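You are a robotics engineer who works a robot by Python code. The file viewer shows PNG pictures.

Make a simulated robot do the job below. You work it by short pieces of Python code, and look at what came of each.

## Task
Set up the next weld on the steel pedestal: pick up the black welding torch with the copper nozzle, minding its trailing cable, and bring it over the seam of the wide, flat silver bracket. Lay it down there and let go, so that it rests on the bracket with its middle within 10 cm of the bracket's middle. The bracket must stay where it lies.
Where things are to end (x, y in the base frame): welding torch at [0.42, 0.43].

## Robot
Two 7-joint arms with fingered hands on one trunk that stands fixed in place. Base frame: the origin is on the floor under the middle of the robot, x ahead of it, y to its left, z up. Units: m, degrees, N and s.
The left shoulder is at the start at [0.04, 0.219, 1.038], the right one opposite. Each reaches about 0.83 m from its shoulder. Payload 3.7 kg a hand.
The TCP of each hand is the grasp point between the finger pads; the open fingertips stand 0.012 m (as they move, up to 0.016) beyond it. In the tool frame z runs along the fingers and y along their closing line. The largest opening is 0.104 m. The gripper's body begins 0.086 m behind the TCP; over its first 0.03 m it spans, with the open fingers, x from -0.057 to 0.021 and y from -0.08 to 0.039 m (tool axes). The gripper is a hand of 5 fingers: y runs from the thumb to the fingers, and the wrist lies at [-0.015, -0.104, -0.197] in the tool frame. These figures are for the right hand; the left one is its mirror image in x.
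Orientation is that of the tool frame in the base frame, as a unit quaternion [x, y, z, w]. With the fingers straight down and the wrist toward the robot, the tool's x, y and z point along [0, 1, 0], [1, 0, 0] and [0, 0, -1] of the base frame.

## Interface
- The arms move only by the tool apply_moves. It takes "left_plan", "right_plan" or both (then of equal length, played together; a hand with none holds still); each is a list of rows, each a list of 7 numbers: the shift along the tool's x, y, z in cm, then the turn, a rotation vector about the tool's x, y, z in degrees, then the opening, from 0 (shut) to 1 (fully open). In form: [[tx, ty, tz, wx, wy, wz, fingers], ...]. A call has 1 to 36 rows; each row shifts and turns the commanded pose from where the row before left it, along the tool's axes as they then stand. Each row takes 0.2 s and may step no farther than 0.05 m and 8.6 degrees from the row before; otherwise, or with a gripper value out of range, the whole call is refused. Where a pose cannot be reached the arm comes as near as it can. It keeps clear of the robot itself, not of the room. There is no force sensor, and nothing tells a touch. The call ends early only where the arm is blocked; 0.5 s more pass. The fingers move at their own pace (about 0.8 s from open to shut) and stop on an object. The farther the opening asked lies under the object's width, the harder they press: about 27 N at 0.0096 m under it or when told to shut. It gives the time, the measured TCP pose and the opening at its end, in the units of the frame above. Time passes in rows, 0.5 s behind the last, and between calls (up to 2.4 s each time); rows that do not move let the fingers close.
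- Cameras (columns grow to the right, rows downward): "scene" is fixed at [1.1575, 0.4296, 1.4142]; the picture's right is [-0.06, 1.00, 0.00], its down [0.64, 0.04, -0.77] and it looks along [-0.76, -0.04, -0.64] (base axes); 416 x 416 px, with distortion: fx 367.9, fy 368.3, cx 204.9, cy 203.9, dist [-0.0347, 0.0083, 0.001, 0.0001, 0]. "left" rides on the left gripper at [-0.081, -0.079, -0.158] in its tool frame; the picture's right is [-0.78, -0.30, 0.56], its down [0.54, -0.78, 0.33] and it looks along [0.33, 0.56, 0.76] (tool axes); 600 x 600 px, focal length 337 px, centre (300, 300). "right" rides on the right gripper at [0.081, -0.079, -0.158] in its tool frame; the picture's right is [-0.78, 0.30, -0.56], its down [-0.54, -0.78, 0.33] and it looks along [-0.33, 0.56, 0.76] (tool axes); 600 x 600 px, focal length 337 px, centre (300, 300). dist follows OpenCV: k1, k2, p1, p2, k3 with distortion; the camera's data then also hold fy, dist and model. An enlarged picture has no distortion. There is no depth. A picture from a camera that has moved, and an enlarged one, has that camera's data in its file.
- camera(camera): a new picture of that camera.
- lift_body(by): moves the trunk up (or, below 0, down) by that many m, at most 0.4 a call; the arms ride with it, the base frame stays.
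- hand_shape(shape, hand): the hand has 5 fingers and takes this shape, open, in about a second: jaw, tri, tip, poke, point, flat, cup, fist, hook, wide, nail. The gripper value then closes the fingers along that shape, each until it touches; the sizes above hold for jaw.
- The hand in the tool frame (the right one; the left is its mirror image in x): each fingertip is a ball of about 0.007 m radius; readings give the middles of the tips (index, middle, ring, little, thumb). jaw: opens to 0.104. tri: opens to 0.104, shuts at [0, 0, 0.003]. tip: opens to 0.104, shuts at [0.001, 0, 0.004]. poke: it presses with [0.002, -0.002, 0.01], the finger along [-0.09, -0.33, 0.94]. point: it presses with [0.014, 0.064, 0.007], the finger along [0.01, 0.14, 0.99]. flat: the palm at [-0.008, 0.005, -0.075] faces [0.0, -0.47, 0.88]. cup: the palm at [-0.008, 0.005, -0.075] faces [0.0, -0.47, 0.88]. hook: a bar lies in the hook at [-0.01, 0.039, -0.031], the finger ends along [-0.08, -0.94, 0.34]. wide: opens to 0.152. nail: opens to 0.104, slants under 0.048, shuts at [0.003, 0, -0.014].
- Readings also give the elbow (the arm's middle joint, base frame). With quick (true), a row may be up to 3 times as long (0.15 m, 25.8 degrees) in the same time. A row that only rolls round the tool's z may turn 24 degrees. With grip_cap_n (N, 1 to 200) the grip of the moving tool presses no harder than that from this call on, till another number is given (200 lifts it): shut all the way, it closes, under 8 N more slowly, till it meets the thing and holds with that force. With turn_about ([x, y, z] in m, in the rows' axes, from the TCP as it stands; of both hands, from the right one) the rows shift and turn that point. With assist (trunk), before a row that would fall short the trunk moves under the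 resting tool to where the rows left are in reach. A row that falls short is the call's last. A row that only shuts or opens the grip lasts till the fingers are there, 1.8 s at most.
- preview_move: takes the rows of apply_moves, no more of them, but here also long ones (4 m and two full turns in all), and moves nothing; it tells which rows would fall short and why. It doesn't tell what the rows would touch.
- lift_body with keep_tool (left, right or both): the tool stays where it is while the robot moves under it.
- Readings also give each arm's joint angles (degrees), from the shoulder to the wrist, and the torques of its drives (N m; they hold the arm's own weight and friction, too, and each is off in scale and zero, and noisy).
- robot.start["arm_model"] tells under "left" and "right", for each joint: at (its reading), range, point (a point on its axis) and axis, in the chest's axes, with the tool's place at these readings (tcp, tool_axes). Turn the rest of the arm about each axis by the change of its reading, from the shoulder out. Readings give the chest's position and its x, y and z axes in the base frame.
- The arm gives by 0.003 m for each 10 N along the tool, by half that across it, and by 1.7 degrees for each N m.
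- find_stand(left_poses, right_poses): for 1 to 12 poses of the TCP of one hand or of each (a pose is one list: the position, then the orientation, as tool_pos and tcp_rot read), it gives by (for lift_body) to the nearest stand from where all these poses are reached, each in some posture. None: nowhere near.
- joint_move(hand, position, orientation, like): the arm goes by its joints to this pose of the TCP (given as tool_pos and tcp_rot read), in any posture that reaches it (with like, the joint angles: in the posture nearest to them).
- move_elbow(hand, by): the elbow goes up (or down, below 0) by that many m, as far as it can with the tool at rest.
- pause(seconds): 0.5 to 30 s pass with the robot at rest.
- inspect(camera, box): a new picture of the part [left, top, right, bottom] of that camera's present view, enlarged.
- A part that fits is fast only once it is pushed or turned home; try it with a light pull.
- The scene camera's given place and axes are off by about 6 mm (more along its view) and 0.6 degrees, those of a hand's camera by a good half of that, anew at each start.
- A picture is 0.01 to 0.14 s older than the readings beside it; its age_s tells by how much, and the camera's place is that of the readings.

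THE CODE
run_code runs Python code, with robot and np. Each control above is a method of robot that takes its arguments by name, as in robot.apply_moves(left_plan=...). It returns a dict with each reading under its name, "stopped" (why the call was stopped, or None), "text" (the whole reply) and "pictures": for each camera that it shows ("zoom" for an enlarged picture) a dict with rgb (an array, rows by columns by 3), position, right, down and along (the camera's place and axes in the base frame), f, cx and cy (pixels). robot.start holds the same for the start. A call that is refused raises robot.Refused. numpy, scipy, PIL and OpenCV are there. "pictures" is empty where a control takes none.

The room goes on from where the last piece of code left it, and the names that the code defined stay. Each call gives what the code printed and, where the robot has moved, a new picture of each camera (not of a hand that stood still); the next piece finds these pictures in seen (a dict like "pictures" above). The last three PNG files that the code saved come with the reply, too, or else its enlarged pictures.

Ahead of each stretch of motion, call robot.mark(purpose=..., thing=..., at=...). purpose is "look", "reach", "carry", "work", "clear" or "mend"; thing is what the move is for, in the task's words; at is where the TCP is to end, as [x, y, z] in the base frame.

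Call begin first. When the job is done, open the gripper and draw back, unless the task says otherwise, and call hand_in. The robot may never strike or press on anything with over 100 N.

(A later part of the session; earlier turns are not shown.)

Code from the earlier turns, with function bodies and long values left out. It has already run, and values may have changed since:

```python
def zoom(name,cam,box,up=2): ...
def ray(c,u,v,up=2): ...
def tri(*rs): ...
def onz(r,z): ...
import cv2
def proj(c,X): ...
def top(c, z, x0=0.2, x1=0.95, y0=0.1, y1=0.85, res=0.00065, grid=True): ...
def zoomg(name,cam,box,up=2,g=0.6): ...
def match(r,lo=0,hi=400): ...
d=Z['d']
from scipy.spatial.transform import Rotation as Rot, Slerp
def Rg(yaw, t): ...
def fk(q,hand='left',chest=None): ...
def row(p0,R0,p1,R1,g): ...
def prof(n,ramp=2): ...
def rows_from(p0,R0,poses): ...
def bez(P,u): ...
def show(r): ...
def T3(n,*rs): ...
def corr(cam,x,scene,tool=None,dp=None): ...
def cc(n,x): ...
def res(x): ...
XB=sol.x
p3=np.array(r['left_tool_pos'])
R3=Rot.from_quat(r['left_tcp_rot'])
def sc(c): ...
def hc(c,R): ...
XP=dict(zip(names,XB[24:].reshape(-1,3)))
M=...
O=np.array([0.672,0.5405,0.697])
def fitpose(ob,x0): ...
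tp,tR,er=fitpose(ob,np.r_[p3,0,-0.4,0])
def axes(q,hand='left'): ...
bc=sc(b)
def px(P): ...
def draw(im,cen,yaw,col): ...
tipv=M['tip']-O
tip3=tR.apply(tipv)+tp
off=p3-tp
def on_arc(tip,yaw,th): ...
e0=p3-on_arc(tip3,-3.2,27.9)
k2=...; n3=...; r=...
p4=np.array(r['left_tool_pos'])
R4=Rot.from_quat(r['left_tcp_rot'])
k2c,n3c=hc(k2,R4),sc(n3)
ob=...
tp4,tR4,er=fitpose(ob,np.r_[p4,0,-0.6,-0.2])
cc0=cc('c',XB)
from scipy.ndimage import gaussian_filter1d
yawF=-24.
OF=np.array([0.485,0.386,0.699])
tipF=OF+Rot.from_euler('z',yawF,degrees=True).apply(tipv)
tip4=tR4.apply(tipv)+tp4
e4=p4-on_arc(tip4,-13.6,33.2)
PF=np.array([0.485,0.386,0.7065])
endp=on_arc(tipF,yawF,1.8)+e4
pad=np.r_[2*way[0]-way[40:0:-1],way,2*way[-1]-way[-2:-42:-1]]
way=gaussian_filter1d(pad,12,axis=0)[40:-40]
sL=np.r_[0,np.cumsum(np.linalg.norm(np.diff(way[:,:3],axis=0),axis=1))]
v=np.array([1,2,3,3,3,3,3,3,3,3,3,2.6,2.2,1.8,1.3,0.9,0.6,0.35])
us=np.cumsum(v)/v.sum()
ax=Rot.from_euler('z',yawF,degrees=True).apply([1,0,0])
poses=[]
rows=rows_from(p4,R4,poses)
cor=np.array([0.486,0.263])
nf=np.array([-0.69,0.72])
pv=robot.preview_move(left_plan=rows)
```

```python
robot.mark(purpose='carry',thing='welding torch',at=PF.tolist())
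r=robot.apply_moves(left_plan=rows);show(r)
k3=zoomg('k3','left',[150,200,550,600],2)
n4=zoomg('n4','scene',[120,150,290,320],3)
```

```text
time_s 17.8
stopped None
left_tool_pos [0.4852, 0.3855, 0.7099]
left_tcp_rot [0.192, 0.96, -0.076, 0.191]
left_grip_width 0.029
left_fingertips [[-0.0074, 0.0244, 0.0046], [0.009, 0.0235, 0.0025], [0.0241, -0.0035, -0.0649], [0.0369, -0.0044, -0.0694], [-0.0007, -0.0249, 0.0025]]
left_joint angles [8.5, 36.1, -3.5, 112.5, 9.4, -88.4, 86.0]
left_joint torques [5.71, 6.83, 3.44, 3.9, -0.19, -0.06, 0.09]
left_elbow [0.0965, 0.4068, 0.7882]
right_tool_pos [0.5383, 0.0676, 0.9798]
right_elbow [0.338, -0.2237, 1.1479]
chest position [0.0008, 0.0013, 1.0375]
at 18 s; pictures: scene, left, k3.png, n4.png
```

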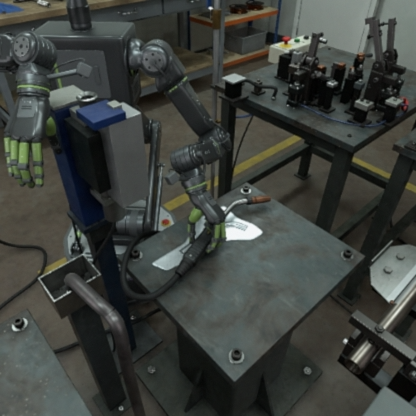

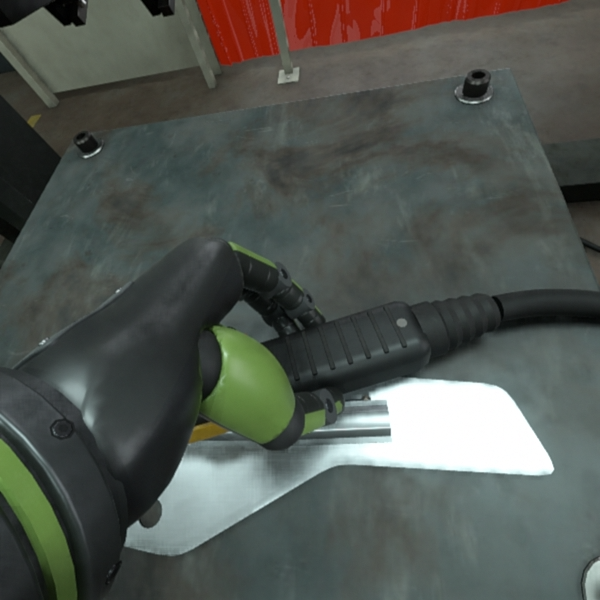

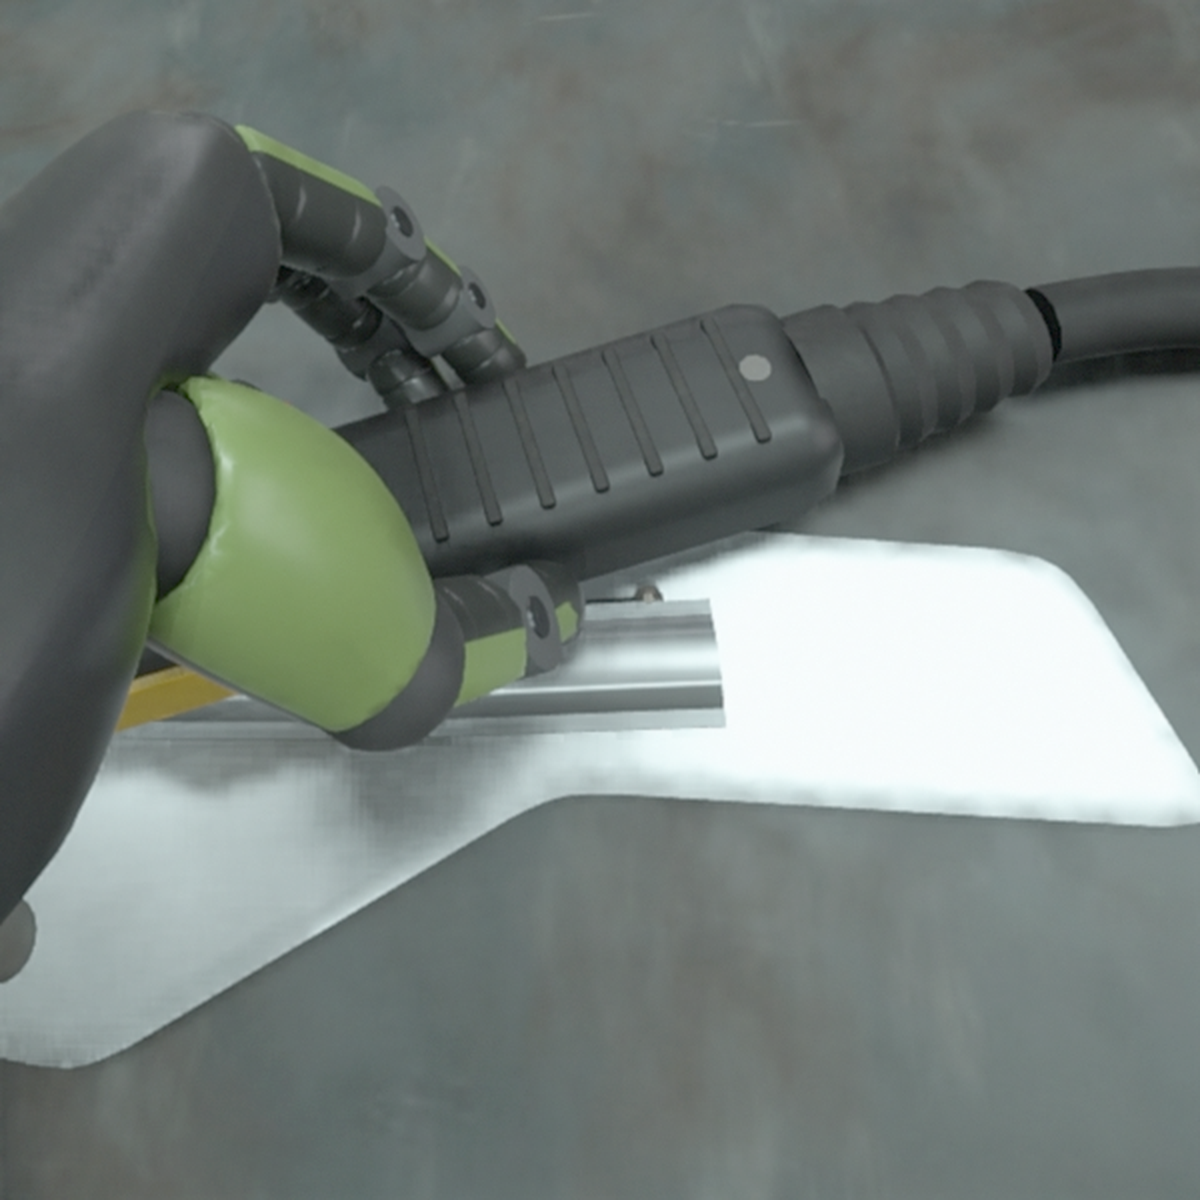

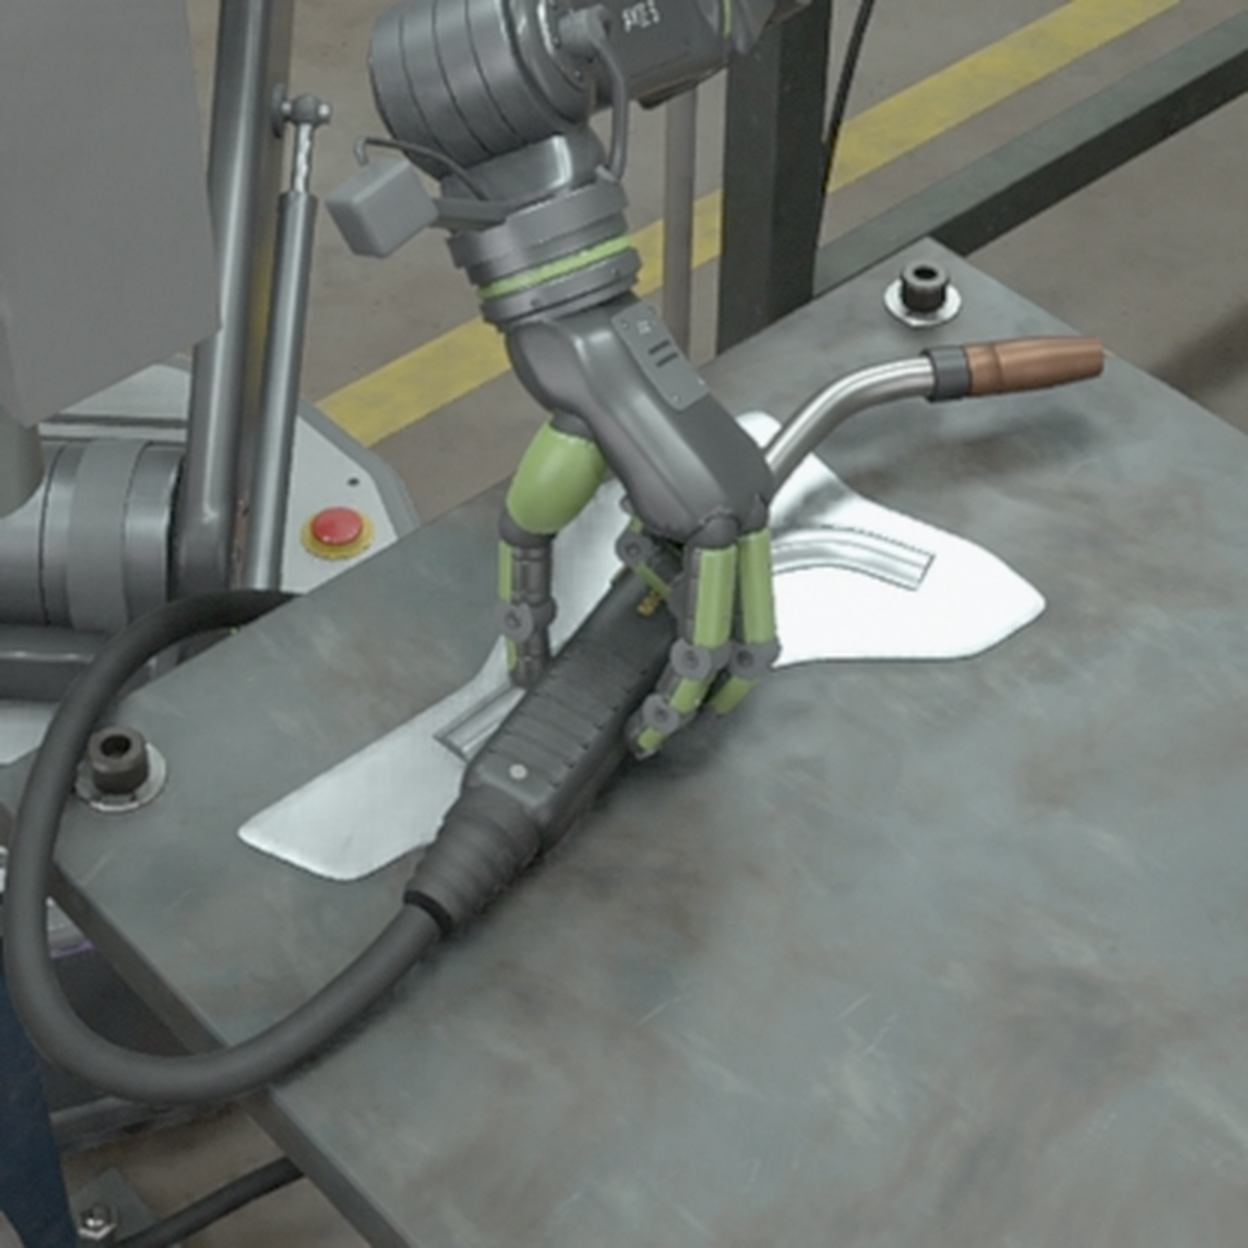

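```python
p5=np.array(r['left_tool_pos']);R5=Rot.from_quat(r['left_tcp_rot'])
k3c,n4c=hc(k3,R5),sc(n4)
ob=[('screw',ray(k3c,754,367)),('g7n',ray(k3c,763,437)),('g7f',ray(k3c,707,322)),('g1f',ray(k3c,409,408)),('g1n',ray(k3c,442,539)),('tip',ray(n4c,1100,356,3)),('screw',ray(n4c,518,771,3)),('collar',ray(n4c,947,374,3))]
tp5,tR5,er=fitpose(ob,np.r_[p5,0,0,-0.4]);print(tp5,tR5.as_euler('xyz',degrees=True),er)
for q in ([0.575,0.528,0.680],[0.62,0.528,0.680],[0.732,0.528,0.680],[0.732,0.553,0.680],[0.575,0.553,0.680]): print('bottom',q,tR5.apply(np.array(q)-O)+tp5)
print('tip',tR5.apply(tipv)+tp5)
print('bracket tips',onz(ray(n4c,238,833,3),0.6828),onz(ray(n4c,1046,603,3),0.6828),XP['tipL'],XP['tipR'])
```

```text
[0.4852 0.3847 0.7036] [ -6.1583   1.6235 -26.3797] 0.7854184276680498
bottom [0.575, 0.528, 0.68] [0.3916 0.4152 0.6908]
bottom [0.62, 0.528, 0.68] [0.4319 0.3952 0.6895]
bottom [0.732, 0.528, 0.68] [0.5322 0.3455 0.6863]
bottom [0.732, 0.553, 0.68] [0.5432 0.3678 0.6837]
bottom [0.575, 0.553, 0.68] [0.4026 0.4375 0.6881]
tip [0.2731 0.5833 0.7024]
bracket tips [0.5369 0.2625 0.6828] [0.402  0.5546 0.6828] [0.5369 0.2626 0.6826] [0.4034 0.5542 0.6829]
at 18 s; pictures: none, as the robot has not moved
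```

```python
PE=np.array([0.475,0.455,0.870])
poses=[(p5,R5,0.6)]+[(bez([p5,p5+[0,0.003,0.10],PE],u),R5,0.6+0.4*min(1,u*1.3)) for u in prof(8,2)]
rows=rows_from(p5,R5,poses);rows[0]=[0,0,0,0,0,0,0.6]
pv=robot.preview_move(left_plan=rows);print(pv['text'])
if 'every row is in reach' in pv['text']:
    robot.mark(purpose='clear',thing='welding torch',at=PE.tolist())
    r=robot.apply_moves(left_plan=rows);show(r)
    k4=zoomg('k4','left',[150,200,550,600],2)
    n5=zoomg('n5','scene',[120,150,290,320],3)
```

```text
every row is in reach
left fingertips at the last pose, as now bent (base frame): [[0.491, 0.472, 0.863], [0.476, 0.478, 0.858], [0.428, 0.472, 0.916], [0.415, 0.477, 0.915], [0.465, 0.43, 0.866]]
time_s 21.9
stopped None
left_tool_pos [0.4735, 0.454, 0.8666]
left_tcp_rot [0.193, 0.959, -0.075, 0.196]
left_grip_width 0.1037
left_fingertips [[-0.009, 0.0575, 0.0032], [0.009, 0.0591, 0.0037], [0.0251, -0.007, -0.0551], [0.0362, -0.0082, -0.0612], [-0.0001, -0.0601, 0.003]]
left_joint angles [22.6, 46.9, 9.2, 115.4, 26.6, -106.2, 75.4]
left_joint torques [8.07, 9.4, 4.19, 3.48, -0.55, 0.66, 0.02]
left_elbow [0.1423, 0.4533, 0.8487]
right_tool_pos [0.5384, 0.0676, 0.9797]
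right_elbow [0.338, -0.2237, 1.1479]
chest position [0.0008, 0.0017, 1.0379]
at 22 s; pictures: scene, left, k4.png, n5.png
```

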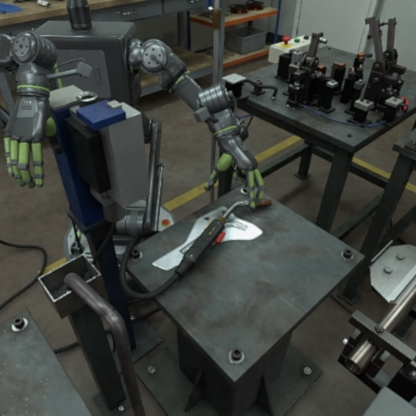

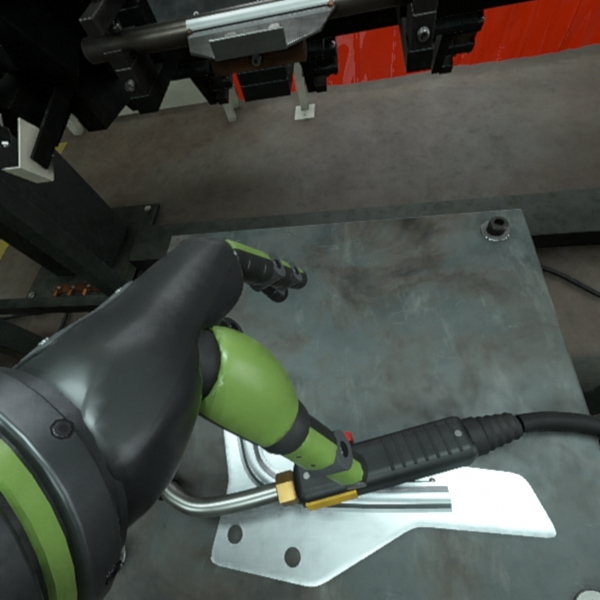

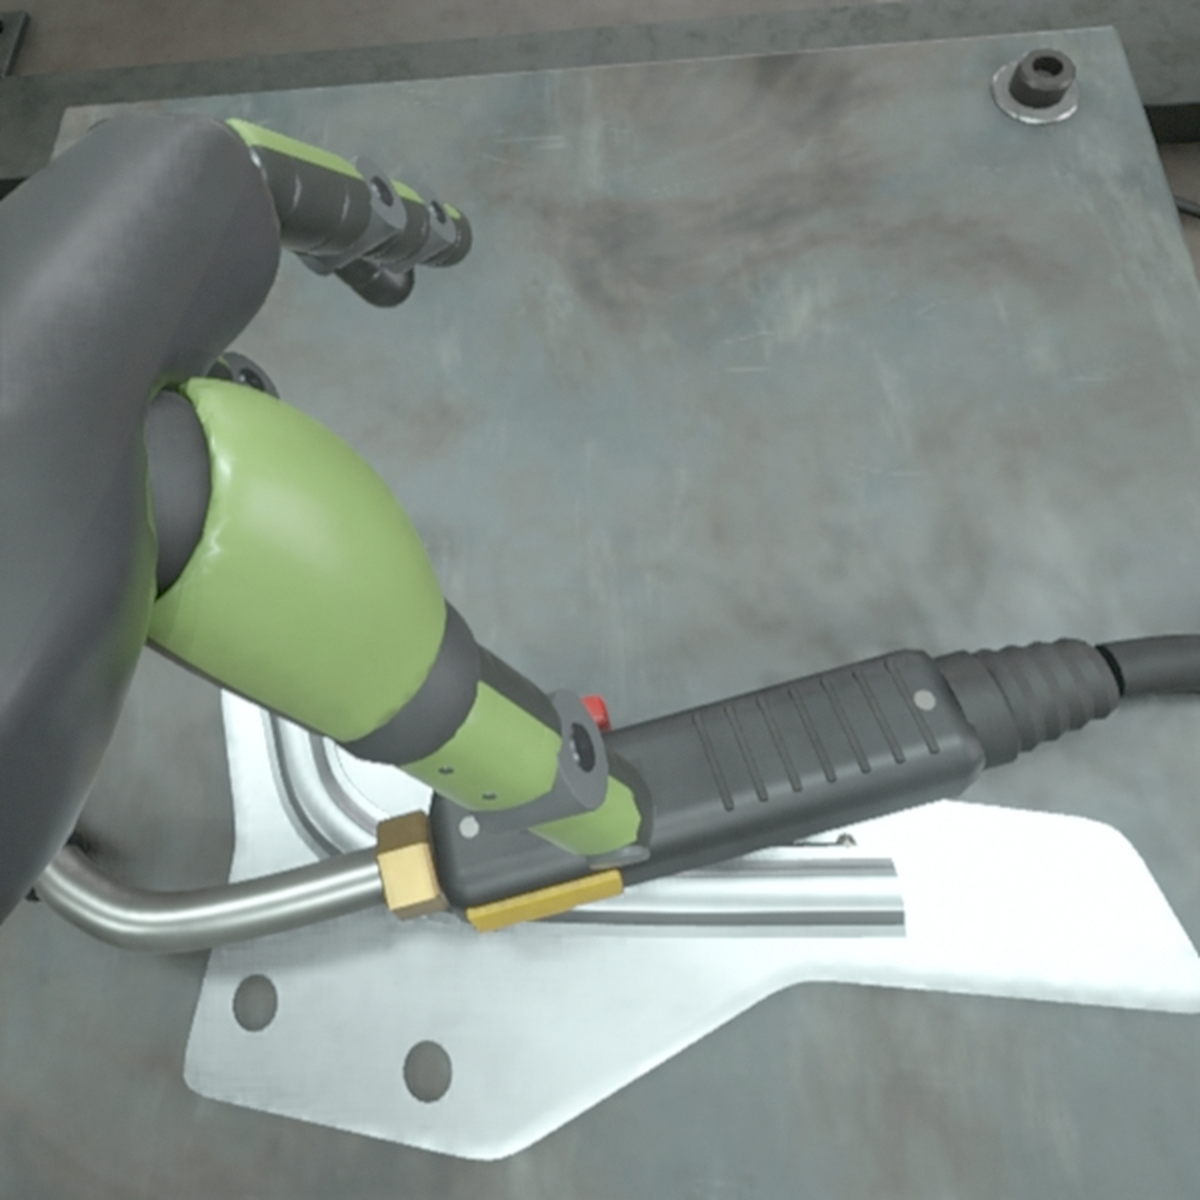

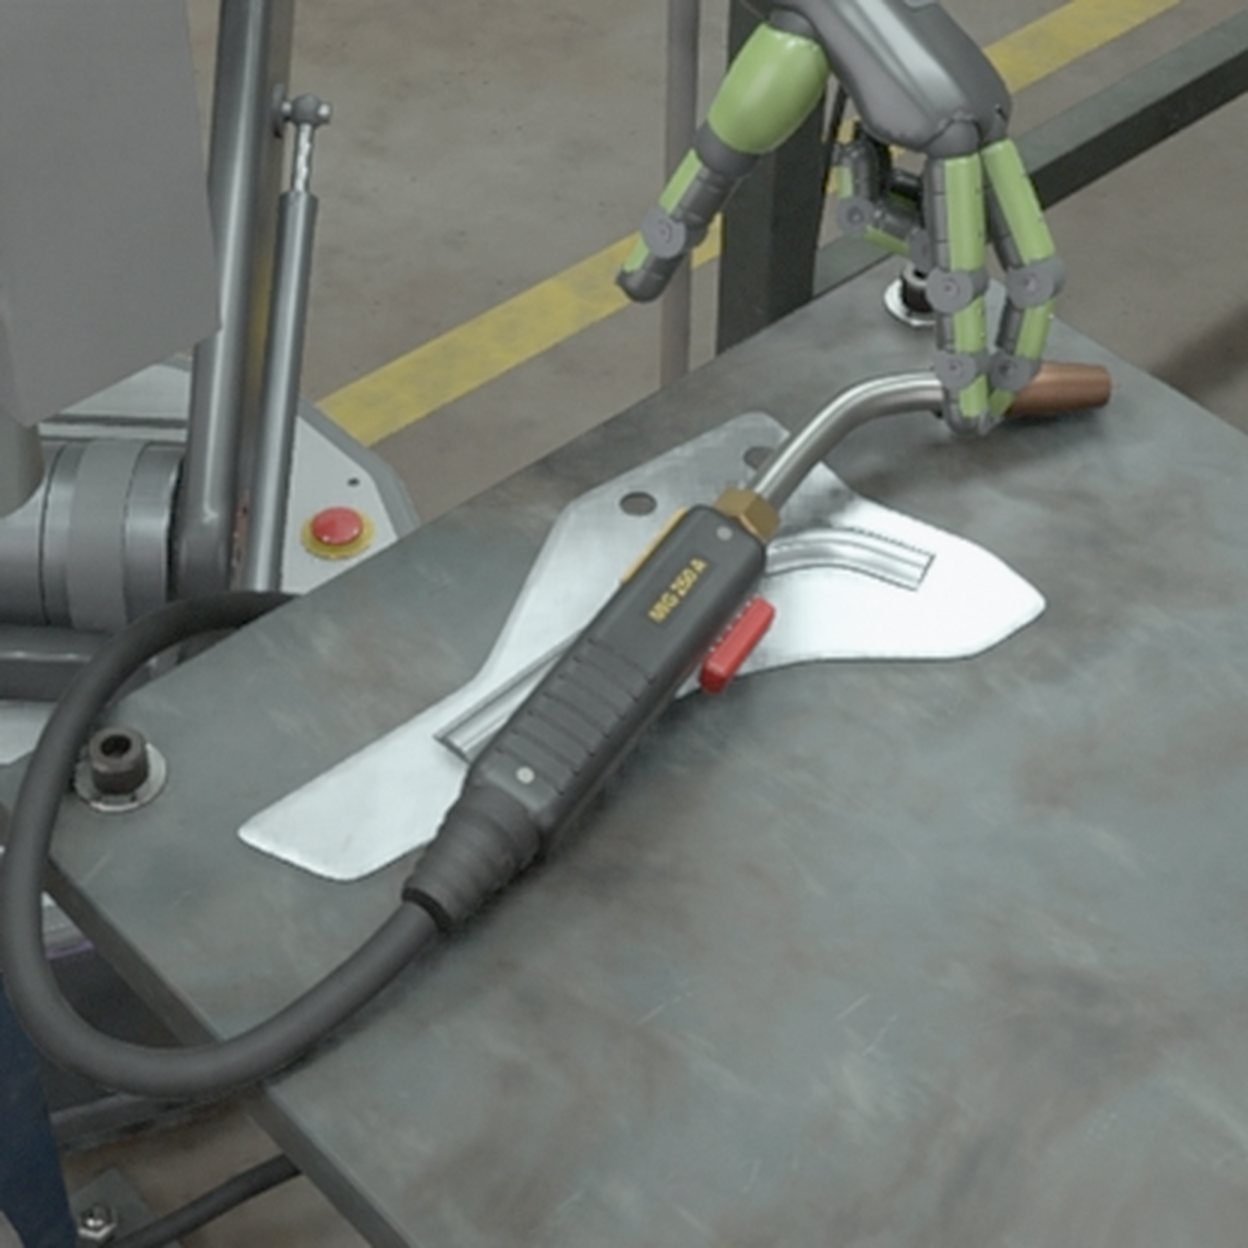

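```python
R6=Rot.from_quat(r['left_tcp_rot'])
k4c,n5c=hc(k4,R6),sc(n5)
ob=[('screw',ray(k4c,924,700)),('screwF',ray(k4c,469,827)),('g7n',ray(k4c,935,751)),('g1n',ray(k4c,729,807)),('g1f',ray(k4c,697,717)),('tip',ray(n5c,1108,386,3)),('screw',ray(n5c,525,774,3)),('screwF',ray(n5c,724,533,3))]
tp6,tR6,er=fitpose(ob,np.r_[tp5,0,0,-0.4]);print(tp6,tR6.as_euler('xyz',degrees=True),er)
for n,q in dict(overall=[0.586,0.573,0.697],axis_mid=[0.586,0.5405,0.697],balance=[0.625,0.545,0.697],handle=[0.655,0.5405,0.697]).items():
    X=tR6.apply(np.array(q)-O)+tp6;print(n,X,'to goal',np.linalg.norm(X[:2]-[0.42,0.43]).round(3),'to centroid',np.linalg.norm(X[:2]-[0.4176,0.4132]).round(3))
print('bracket',onz(ray(n5c,238,833,3),0.6828)-XP['tipL'],onz(ray(n5c,638,503,3),0.6835)-XP['hole1'])
n6=robot.inspect(camera='scene',box=[120,150,290,320])['pictures']['zoom']
print('change between pictures',np.abs(cv2.GaussianBlur(n6['rgb'].astype(float)-n5['rgb'],(0,0),1.5)).max())
```

```text
[0.4861 0.3855 0.7044] [-15.6984   1.7541 -27.8702] 0.366386205824
overall [0.4245 0.4535 0.6983] to goal 0.024 to centroid 0.041
axis_mid [0.4101 0.4257 0.7071] to goal 0.011 to centroid 0.015
balance [0.4465 0.4113 0.7046] to goal 0.032 to centroid 0.029
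handle [0.4711 0.3934 0.7049] to goal 0.063 to centroid 0.057
bracket [-0.     -0.0001  0.0002] [-0.0008 -0.0001  0.    ]
change between pictures 1.7862410859280344
at 22 s; pictures: 069_zoom.png
```

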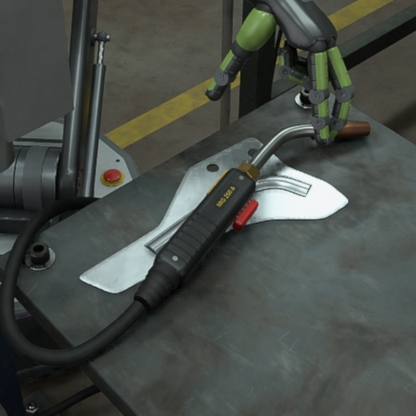

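Request:
hand_in()

```text
Handed in.
```

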